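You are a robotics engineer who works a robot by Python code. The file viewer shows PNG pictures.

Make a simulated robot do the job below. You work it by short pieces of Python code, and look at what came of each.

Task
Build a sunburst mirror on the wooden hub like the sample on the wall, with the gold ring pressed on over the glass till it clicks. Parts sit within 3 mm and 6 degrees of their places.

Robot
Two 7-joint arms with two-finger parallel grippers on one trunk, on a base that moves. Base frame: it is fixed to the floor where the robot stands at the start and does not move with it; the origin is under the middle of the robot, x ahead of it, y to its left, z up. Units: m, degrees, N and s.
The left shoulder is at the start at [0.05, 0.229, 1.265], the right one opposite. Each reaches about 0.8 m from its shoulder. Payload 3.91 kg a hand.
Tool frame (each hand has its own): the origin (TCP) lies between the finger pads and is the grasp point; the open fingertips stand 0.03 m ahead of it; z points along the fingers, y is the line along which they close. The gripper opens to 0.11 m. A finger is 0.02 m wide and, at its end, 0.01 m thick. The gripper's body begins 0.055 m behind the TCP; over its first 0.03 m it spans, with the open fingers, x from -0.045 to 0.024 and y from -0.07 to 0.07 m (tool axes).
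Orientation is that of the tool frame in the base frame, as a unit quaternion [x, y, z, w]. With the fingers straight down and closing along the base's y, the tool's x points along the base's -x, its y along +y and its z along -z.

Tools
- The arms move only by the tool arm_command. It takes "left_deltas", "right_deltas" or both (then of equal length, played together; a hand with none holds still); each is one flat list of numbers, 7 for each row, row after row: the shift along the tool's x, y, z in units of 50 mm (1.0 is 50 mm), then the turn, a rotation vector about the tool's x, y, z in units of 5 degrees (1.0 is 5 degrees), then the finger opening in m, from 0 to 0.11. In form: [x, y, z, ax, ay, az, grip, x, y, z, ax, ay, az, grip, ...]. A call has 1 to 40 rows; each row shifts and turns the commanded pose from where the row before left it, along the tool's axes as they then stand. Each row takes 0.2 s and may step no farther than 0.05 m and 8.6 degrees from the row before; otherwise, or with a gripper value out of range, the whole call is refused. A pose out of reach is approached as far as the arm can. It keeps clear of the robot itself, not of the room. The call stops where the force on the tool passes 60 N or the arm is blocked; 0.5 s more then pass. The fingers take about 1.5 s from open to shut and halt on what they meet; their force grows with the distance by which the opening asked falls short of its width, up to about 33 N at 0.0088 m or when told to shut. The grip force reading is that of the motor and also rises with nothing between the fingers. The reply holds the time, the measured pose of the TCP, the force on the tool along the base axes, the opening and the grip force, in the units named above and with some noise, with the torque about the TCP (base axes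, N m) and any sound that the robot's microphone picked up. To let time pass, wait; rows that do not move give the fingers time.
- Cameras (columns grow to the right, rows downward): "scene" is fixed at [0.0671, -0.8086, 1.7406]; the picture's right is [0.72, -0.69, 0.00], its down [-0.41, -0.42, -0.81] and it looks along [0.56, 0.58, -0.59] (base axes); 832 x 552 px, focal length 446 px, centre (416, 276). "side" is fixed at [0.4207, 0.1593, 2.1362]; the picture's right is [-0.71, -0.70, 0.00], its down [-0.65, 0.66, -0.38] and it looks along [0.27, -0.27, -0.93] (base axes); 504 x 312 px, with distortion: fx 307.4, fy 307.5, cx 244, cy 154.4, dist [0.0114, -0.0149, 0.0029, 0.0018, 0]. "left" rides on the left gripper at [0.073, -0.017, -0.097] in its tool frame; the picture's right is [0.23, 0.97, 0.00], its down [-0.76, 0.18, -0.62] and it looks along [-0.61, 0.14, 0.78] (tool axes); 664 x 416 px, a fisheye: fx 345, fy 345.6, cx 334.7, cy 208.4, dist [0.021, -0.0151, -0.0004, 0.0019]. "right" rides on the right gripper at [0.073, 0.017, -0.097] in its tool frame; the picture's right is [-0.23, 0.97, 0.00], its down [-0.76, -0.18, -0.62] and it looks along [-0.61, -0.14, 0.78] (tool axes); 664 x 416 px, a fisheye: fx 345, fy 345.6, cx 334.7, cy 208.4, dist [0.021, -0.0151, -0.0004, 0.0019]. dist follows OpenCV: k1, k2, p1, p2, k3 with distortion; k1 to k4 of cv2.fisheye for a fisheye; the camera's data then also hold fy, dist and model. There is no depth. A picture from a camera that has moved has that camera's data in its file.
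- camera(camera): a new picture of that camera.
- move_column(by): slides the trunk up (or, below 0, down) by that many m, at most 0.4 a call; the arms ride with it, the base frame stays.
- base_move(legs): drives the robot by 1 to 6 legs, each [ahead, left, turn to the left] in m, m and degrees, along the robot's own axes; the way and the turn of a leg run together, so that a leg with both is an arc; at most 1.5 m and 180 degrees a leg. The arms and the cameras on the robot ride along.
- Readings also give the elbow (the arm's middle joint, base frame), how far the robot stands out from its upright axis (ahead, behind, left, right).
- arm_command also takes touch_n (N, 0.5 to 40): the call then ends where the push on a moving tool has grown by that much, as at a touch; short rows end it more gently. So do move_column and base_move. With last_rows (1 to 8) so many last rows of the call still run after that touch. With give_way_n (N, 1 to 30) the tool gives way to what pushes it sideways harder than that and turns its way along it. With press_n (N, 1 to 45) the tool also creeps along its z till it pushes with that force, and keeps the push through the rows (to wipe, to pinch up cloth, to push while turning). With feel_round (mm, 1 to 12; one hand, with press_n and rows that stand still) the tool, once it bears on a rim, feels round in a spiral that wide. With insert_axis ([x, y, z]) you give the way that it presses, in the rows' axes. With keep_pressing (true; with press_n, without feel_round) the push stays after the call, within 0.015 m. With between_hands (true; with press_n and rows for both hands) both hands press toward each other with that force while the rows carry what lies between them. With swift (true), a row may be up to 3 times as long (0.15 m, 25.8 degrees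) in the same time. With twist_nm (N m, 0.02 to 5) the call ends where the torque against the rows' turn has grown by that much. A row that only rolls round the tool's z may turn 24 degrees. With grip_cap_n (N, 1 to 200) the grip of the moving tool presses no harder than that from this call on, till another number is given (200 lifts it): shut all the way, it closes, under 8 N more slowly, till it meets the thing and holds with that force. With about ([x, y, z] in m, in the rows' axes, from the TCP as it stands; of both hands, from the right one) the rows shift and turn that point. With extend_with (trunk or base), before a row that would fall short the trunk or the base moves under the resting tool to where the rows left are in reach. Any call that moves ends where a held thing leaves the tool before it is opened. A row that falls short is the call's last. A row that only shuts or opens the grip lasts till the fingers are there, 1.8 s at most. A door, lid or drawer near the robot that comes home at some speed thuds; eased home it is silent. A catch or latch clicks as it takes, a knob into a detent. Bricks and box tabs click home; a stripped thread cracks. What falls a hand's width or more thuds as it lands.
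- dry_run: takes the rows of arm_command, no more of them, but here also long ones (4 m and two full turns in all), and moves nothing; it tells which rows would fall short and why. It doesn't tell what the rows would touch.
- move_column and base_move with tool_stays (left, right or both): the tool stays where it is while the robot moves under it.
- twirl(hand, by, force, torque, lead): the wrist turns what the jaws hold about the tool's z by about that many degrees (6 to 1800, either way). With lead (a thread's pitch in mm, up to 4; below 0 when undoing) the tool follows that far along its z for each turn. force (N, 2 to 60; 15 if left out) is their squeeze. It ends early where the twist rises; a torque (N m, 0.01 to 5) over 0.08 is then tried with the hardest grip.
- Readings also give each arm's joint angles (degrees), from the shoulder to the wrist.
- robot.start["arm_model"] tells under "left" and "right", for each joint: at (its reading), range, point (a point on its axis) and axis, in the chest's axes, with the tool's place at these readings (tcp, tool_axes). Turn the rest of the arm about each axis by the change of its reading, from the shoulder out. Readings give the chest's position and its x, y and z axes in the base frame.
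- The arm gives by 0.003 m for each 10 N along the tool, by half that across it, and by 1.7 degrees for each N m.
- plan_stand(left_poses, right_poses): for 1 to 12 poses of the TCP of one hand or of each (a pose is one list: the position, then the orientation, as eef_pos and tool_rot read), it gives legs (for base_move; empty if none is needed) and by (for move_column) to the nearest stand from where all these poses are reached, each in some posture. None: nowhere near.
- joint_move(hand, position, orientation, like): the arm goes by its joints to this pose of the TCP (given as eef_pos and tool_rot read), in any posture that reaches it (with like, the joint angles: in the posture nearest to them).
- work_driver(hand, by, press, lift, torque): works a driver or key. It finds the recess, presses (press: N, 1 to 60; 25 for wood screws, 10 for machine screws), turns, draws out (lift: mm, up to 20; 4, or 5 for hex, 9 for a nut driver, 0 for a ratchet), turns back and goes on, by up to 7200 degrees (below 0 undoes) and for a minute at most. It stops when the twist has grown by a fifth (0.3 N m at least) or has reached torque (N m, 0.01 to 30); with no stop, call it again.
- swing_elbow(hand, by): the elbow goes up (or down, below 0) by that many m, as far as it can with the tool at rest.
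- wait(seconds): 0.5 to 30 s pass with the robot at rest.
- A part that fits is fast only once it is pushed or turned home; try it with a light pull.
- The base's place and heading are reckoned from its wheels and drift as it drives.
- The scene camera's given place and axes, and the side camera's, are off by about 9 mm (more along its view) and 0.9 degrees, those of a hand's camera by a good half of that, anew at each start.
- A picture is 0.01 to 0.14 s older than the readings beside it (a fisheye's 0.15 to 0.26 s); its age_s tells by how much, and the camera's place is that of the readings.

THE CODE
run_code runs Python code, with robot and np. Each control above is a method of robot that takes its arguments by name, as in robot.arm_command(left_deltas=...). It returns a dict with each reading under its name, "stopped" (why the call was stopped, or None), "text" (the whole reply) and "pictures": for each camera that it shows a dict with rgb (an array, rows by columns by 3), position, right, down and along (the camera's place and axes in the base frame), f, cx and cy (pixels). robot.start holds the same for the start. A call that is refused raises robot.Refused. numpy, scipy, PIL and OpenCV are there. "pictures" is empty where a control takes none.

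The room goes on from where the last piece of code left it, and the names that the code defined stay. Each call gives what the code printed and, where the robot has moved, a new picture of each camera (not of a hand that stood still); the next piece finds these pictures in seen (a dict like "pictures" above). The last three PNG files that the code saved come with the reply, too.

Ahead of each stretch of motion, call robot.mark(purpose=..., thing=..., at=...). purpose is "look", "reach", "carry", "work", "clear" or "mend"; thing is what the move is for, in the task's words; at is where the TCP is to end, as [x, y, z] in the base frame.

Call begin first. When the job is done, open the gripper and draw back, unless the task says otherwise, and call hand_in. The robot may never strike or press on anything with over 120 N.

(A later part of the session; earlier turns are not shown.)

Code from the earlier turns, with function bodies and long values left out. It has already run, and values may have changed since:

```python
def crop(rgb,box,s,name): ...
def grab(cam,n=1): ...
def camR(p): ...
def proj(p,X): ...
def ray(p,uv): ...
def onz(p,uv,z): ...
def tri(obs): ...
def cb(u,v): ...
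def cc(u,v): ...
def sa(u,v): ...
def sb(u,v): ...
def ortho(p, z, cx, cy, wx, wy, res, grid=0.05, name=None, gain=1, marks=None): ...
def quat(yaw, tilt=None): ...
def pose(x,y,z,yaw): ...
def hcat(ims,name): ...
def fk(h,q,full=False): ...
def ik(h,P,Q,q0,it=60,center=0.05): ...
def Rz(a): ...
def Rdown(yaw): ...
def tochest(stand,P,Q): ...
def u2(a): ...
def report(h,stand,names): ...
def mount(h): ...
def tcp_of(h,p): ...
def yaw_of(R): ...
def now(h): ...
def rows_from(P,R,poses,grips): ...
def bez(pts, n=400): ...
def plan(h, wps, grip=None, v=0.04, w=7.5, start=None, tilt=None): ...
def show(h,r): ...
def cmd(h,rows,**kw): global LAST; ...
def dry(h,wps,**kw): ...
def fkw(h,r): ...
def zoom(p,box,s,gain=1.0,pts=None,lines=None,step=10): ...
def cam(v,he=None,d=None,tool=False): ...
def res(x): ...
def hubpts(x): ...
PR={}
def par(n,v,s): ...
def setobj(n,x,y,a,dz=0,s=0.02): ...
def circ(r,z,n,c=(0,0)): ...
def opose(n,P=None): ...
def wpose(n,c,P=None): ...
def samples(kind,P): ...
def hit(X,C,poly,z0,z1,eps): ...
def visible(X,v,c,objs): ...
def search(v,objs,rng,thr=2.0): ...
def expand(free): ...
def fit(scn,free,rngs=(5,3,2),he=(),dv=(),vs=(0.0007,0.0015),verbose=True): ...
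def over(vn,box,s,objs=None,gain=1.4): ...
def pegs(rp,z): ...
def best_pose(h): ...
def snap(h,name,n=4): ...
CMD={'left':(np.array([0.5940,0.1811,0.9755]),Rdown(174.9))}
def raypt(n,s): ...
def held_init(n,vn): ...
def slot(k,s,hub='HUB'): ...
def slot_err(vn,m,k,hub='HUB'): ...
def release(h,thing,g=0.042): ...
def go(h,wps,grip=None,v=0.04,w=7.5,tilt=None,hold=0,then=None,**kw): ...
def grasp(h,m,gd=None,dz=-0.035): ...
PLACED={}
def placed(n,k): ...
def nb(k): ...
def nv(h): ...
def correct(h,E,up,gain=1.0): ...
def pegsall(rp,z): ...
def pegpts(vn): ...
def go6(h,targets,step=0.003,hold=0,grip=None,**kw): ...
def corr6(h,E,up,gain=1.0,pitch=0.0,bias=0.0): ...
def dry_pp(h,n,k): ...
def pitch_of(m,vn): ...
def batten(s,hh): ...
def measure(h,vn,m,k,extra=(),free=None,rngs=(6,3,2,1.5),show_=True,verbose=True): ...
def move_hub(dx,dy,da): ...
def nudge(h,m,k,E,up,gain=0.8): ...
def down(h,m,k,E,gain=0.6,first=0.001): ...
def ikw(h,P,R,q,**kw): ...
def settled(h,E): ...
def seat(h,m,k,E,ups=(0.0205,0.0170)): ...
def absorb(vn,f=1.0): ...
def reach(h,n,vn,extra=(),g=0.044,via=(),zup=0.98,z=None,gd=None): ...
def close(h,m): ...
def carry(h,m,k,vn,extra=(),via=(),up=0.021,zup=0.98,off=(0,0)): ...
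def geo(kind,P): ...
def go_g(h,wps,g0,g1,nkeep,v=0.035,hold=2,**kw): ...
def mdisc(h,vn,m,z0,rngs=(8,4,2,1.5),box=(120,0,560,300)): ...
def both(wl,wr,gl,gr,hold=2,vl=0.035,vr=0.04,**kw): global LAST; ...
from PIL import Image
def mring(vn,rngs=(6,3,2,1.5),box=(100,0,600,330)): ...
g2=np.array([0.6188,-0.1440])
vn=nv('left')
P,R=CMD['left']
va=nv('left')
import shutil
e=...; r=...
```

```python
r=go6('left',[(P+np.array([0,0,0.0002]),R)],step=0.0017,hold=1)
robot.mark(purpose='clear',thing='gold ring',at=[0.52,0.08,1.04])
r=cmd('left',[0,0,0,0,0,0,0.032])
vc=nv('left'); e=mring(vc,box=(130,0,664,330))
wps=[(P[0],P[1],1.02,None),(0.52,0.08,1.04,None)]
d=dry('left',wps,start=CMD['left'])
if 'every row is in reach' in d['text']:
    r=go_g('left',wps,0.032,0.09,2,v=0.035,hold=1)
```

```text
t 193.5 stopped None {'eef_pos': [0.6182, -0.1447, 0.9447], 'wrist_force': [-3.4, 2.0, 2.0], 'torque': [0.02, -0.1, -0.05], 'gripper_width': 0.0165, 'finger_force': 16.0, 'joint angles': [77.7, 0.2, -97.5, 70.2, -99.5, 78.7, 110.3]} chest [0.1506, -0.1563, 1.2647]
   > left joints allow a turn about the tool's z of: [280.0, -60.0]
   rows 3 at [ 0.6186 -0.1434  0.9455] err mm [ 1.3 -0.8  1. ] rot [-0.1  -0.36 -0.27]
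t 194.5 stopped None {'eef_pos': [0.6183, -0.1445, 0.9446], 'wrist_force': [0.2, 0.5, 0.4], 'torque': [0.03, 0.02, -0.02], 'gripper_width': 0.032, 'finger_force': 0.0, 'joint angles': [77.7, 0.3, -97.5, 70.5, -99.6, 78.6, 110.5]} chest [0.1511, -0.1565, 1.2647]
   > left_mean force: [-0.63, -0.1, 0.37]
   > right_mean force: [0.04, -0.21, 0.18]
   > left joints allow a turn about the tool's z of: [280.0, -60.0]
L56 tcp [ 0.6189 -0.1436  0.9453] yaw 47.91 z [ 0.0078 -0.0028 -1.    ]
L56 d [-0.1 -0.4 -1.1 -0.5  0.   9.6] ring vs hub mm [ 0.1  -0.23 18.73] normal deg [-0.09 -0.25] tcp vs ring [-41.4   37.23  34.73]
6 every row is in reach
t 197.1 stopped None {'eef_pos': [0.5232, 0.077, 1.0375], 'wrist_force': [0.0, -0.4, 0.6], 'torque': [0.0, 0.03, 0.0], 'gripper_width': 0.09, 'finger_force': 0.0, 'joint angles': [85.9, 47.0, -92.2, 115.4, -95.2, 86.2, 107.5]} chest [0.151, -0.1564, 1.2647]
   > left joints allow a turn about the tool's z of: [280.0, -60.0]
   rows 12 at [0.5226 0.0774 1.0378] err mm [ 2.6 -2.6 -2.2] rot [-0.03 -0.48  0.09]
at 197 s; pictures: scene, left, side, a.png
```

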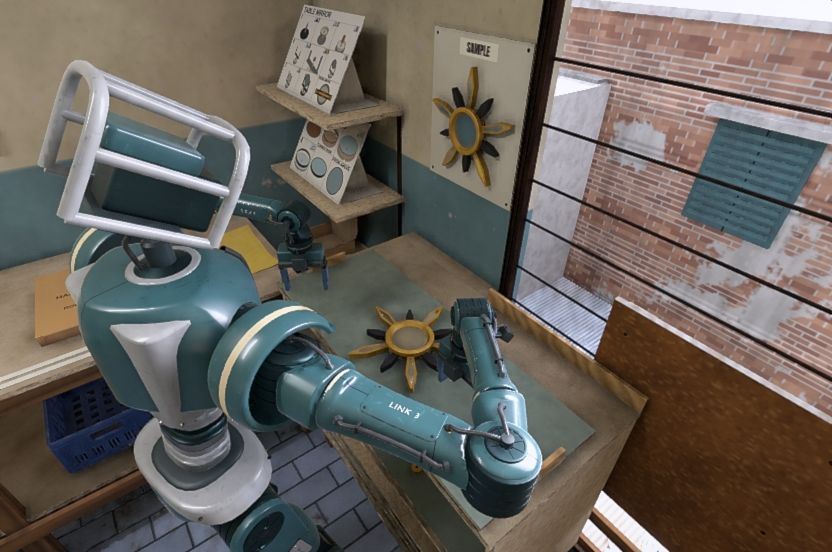

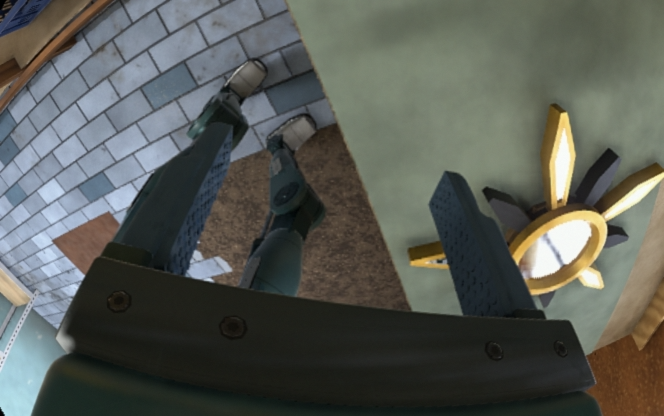

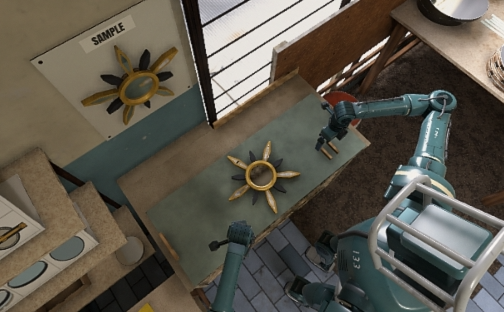

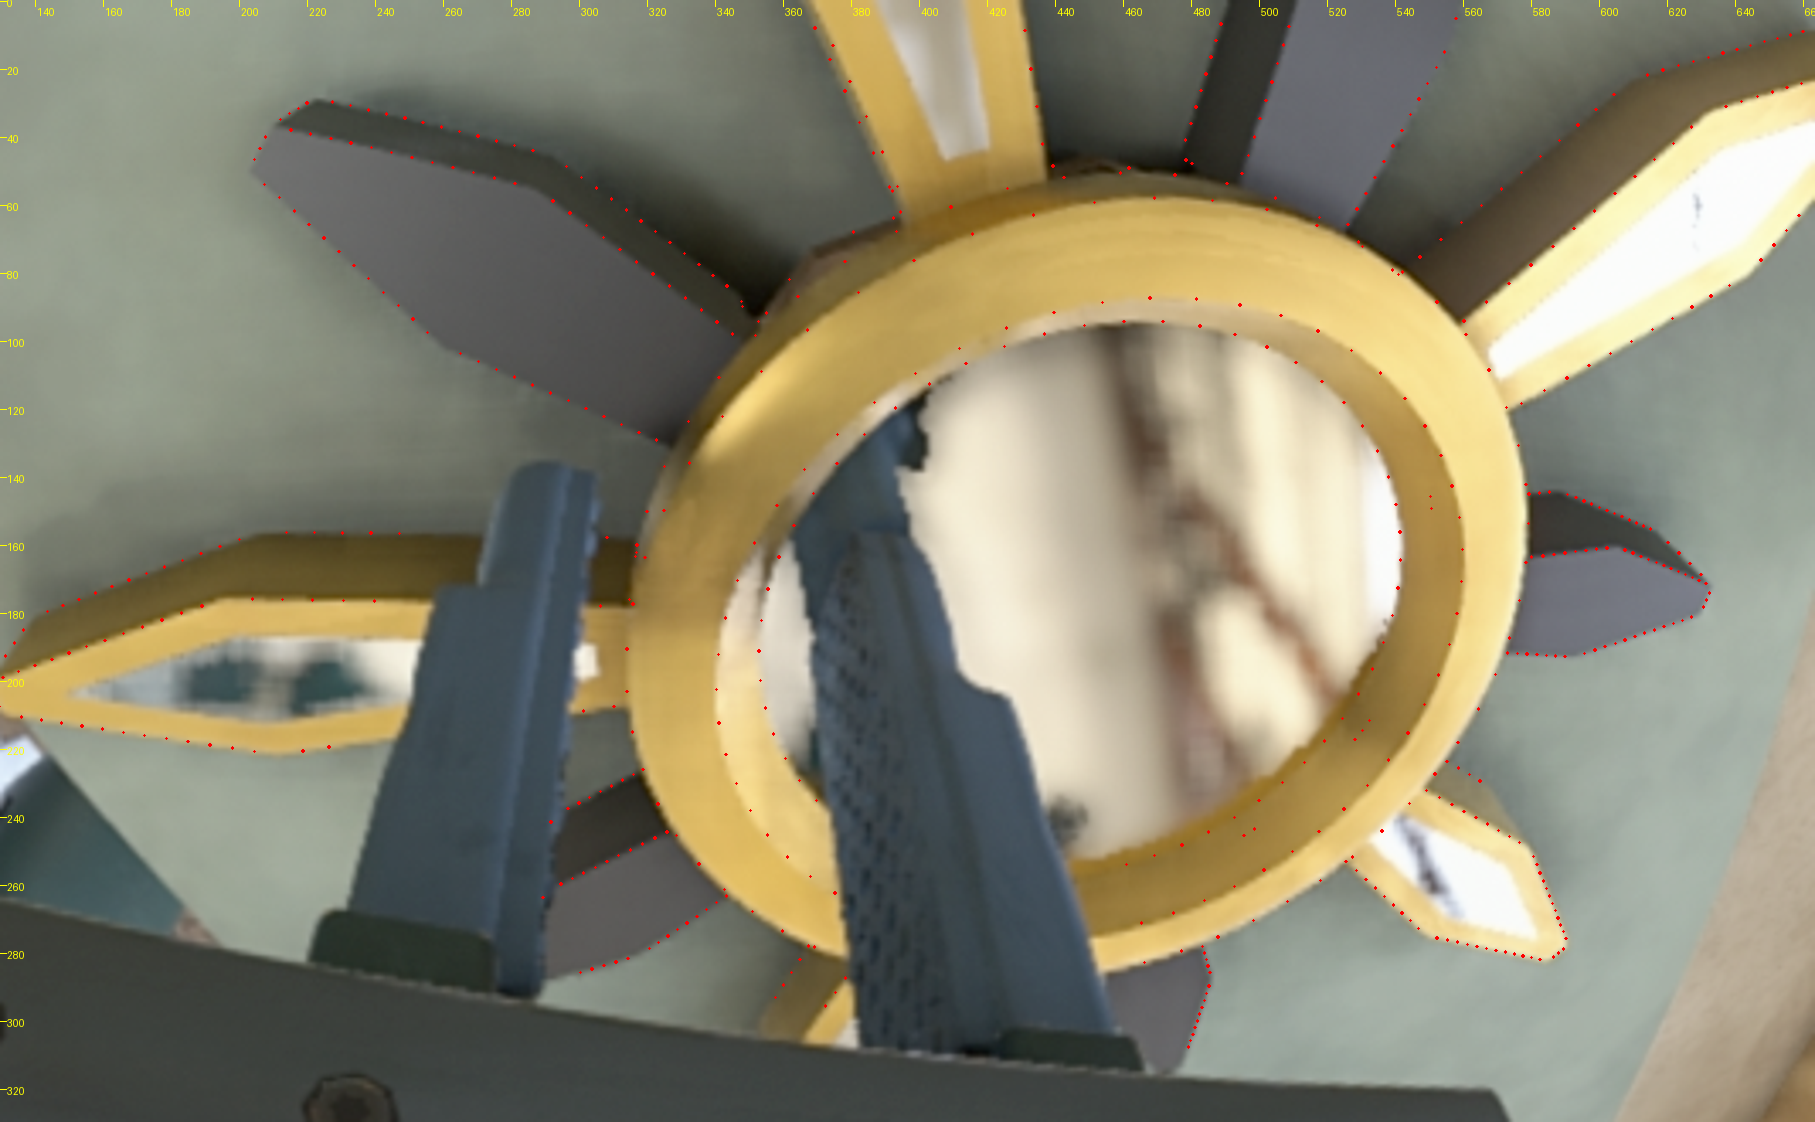

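```python
def avg(cn,n=6): return np.mean([robot.camera(camera=cn)['pictures'][cn]['rgb'].astype(float) for _ in range(n)],0).astype(np.uint8)
s=Image.fromarray(avg('side')); sc=Image.fromarray(avg('scene'))
W=Image.new('RGB',(1400,1400))
W.paste(s.crop((70,25,200,155)).resize((700,700),Image.LANCZOS),(0,0)); W.paste(s.crop((212,128,312,228)).resize((700,700),Image.LANCZOS),(700,0))
W.paste(sc.crop((400,55,545,200)).resize((700,700),Image.LANCZOS),(0,700)); W.paste(sc.crop((340,275,480,415)).resize((700,700),Image.LANCZOS),(700,700))
W.save('a.png')
th,_=opose('HUB'); a0=np.degrees(PR['HUB.a'])
for k in sorted(PLACED):
    n=PLACED[k]; t,_=opose(n); d=t-th; ang=a0+36*k; u=u2(ang); w=u2(ang+90)
    print(k,n,'radial',round(float(d[:2]@u)*1000,1),'lateral',round(float(d[:2]@w)*1000,1),'angle',round((np.degrees(PR[n+'.a'])-ang+180)%360-180,1))
```

```text
0 G4p radial 45.0 lateral 0.4 angle 0.0
1 B1p radial 44.5 lateral -0.1 angle -1.6
2 G1p radial 45.1 lateral -0.1 angle -1.7
3 B2p radial 45.0 lateral 0.2 angle -1.7
4 G2p radial 45.0 lateral 0.1 angle -0.8
5 B3p radial 45.2 lateral -0.4 angle -0.3
6 G5p radial 45.0 lateral 0.1 angle 0.7
7 B5p radial 45.0 lateral -0.1 angle -0.4
8 G3p radial 44.6 lateral -0.0 angle -0.1
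9 B4p radial 44.7 lateral 0.3 angle -0.5
at 197 s; pictures: a.png
```

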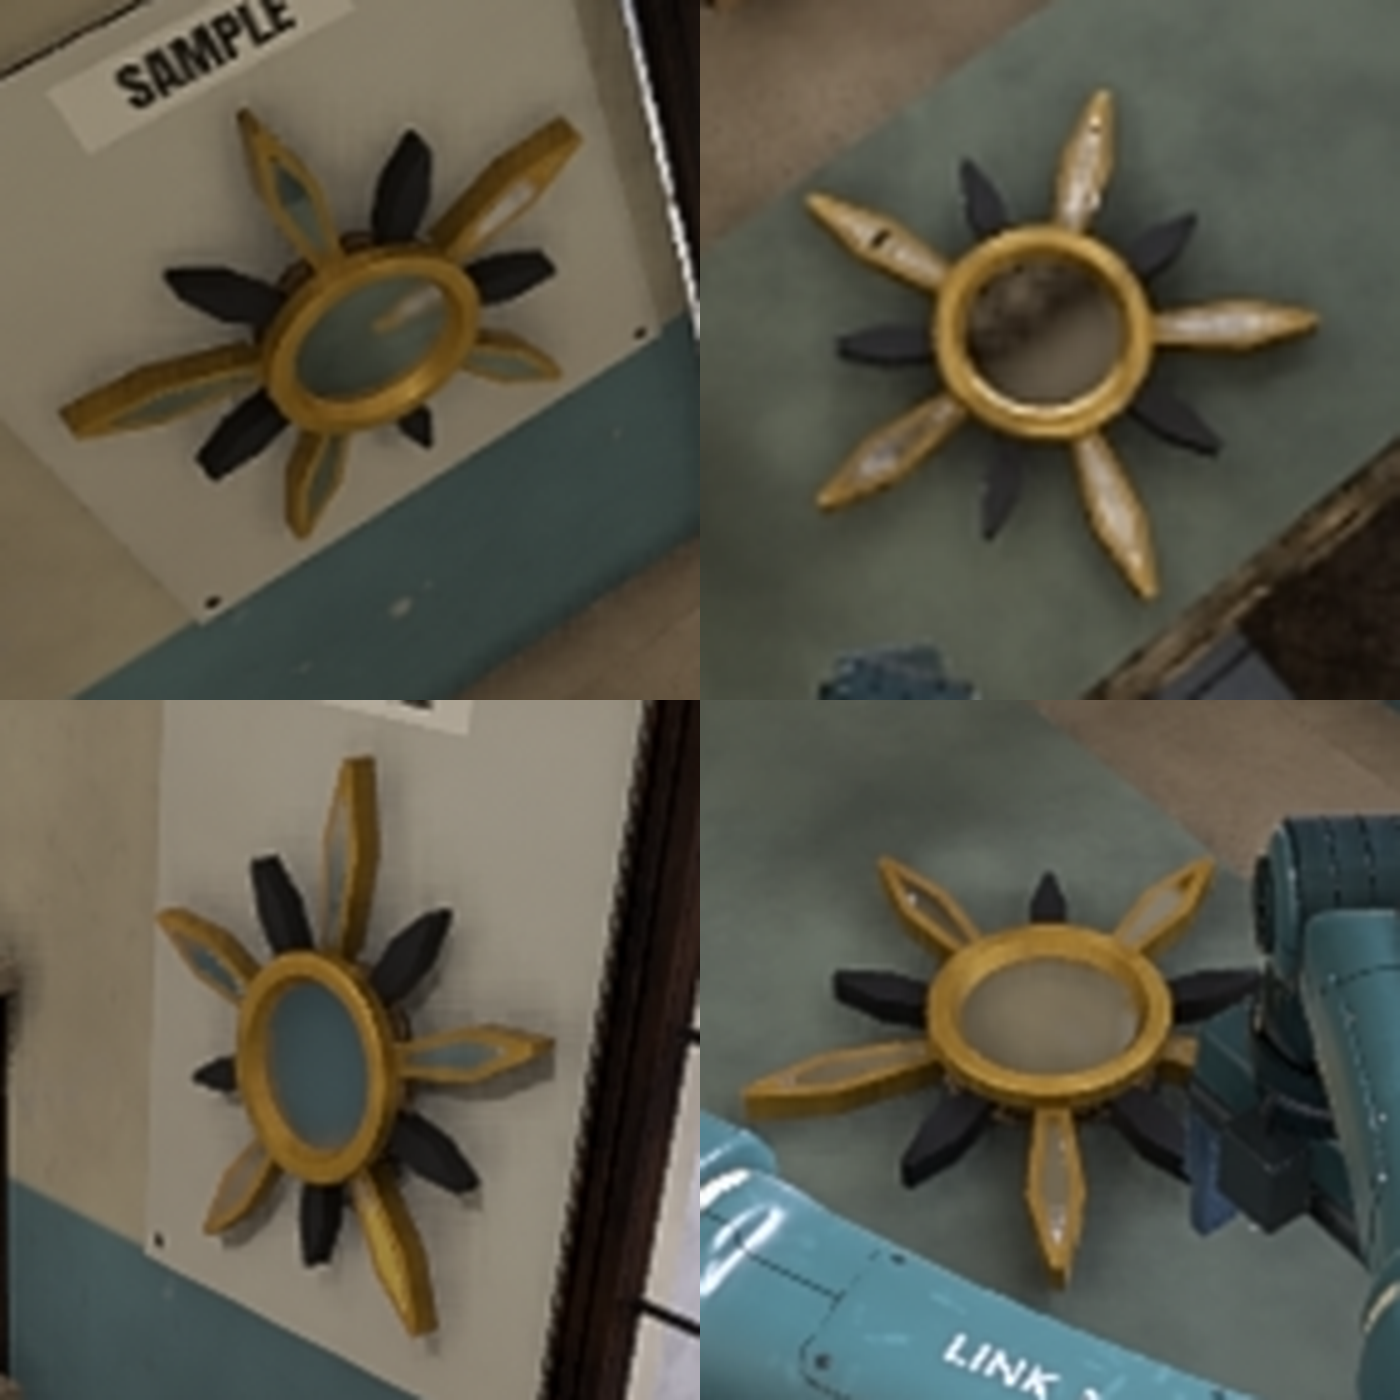

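Request:
hand_in()

```text
Handed in.
```

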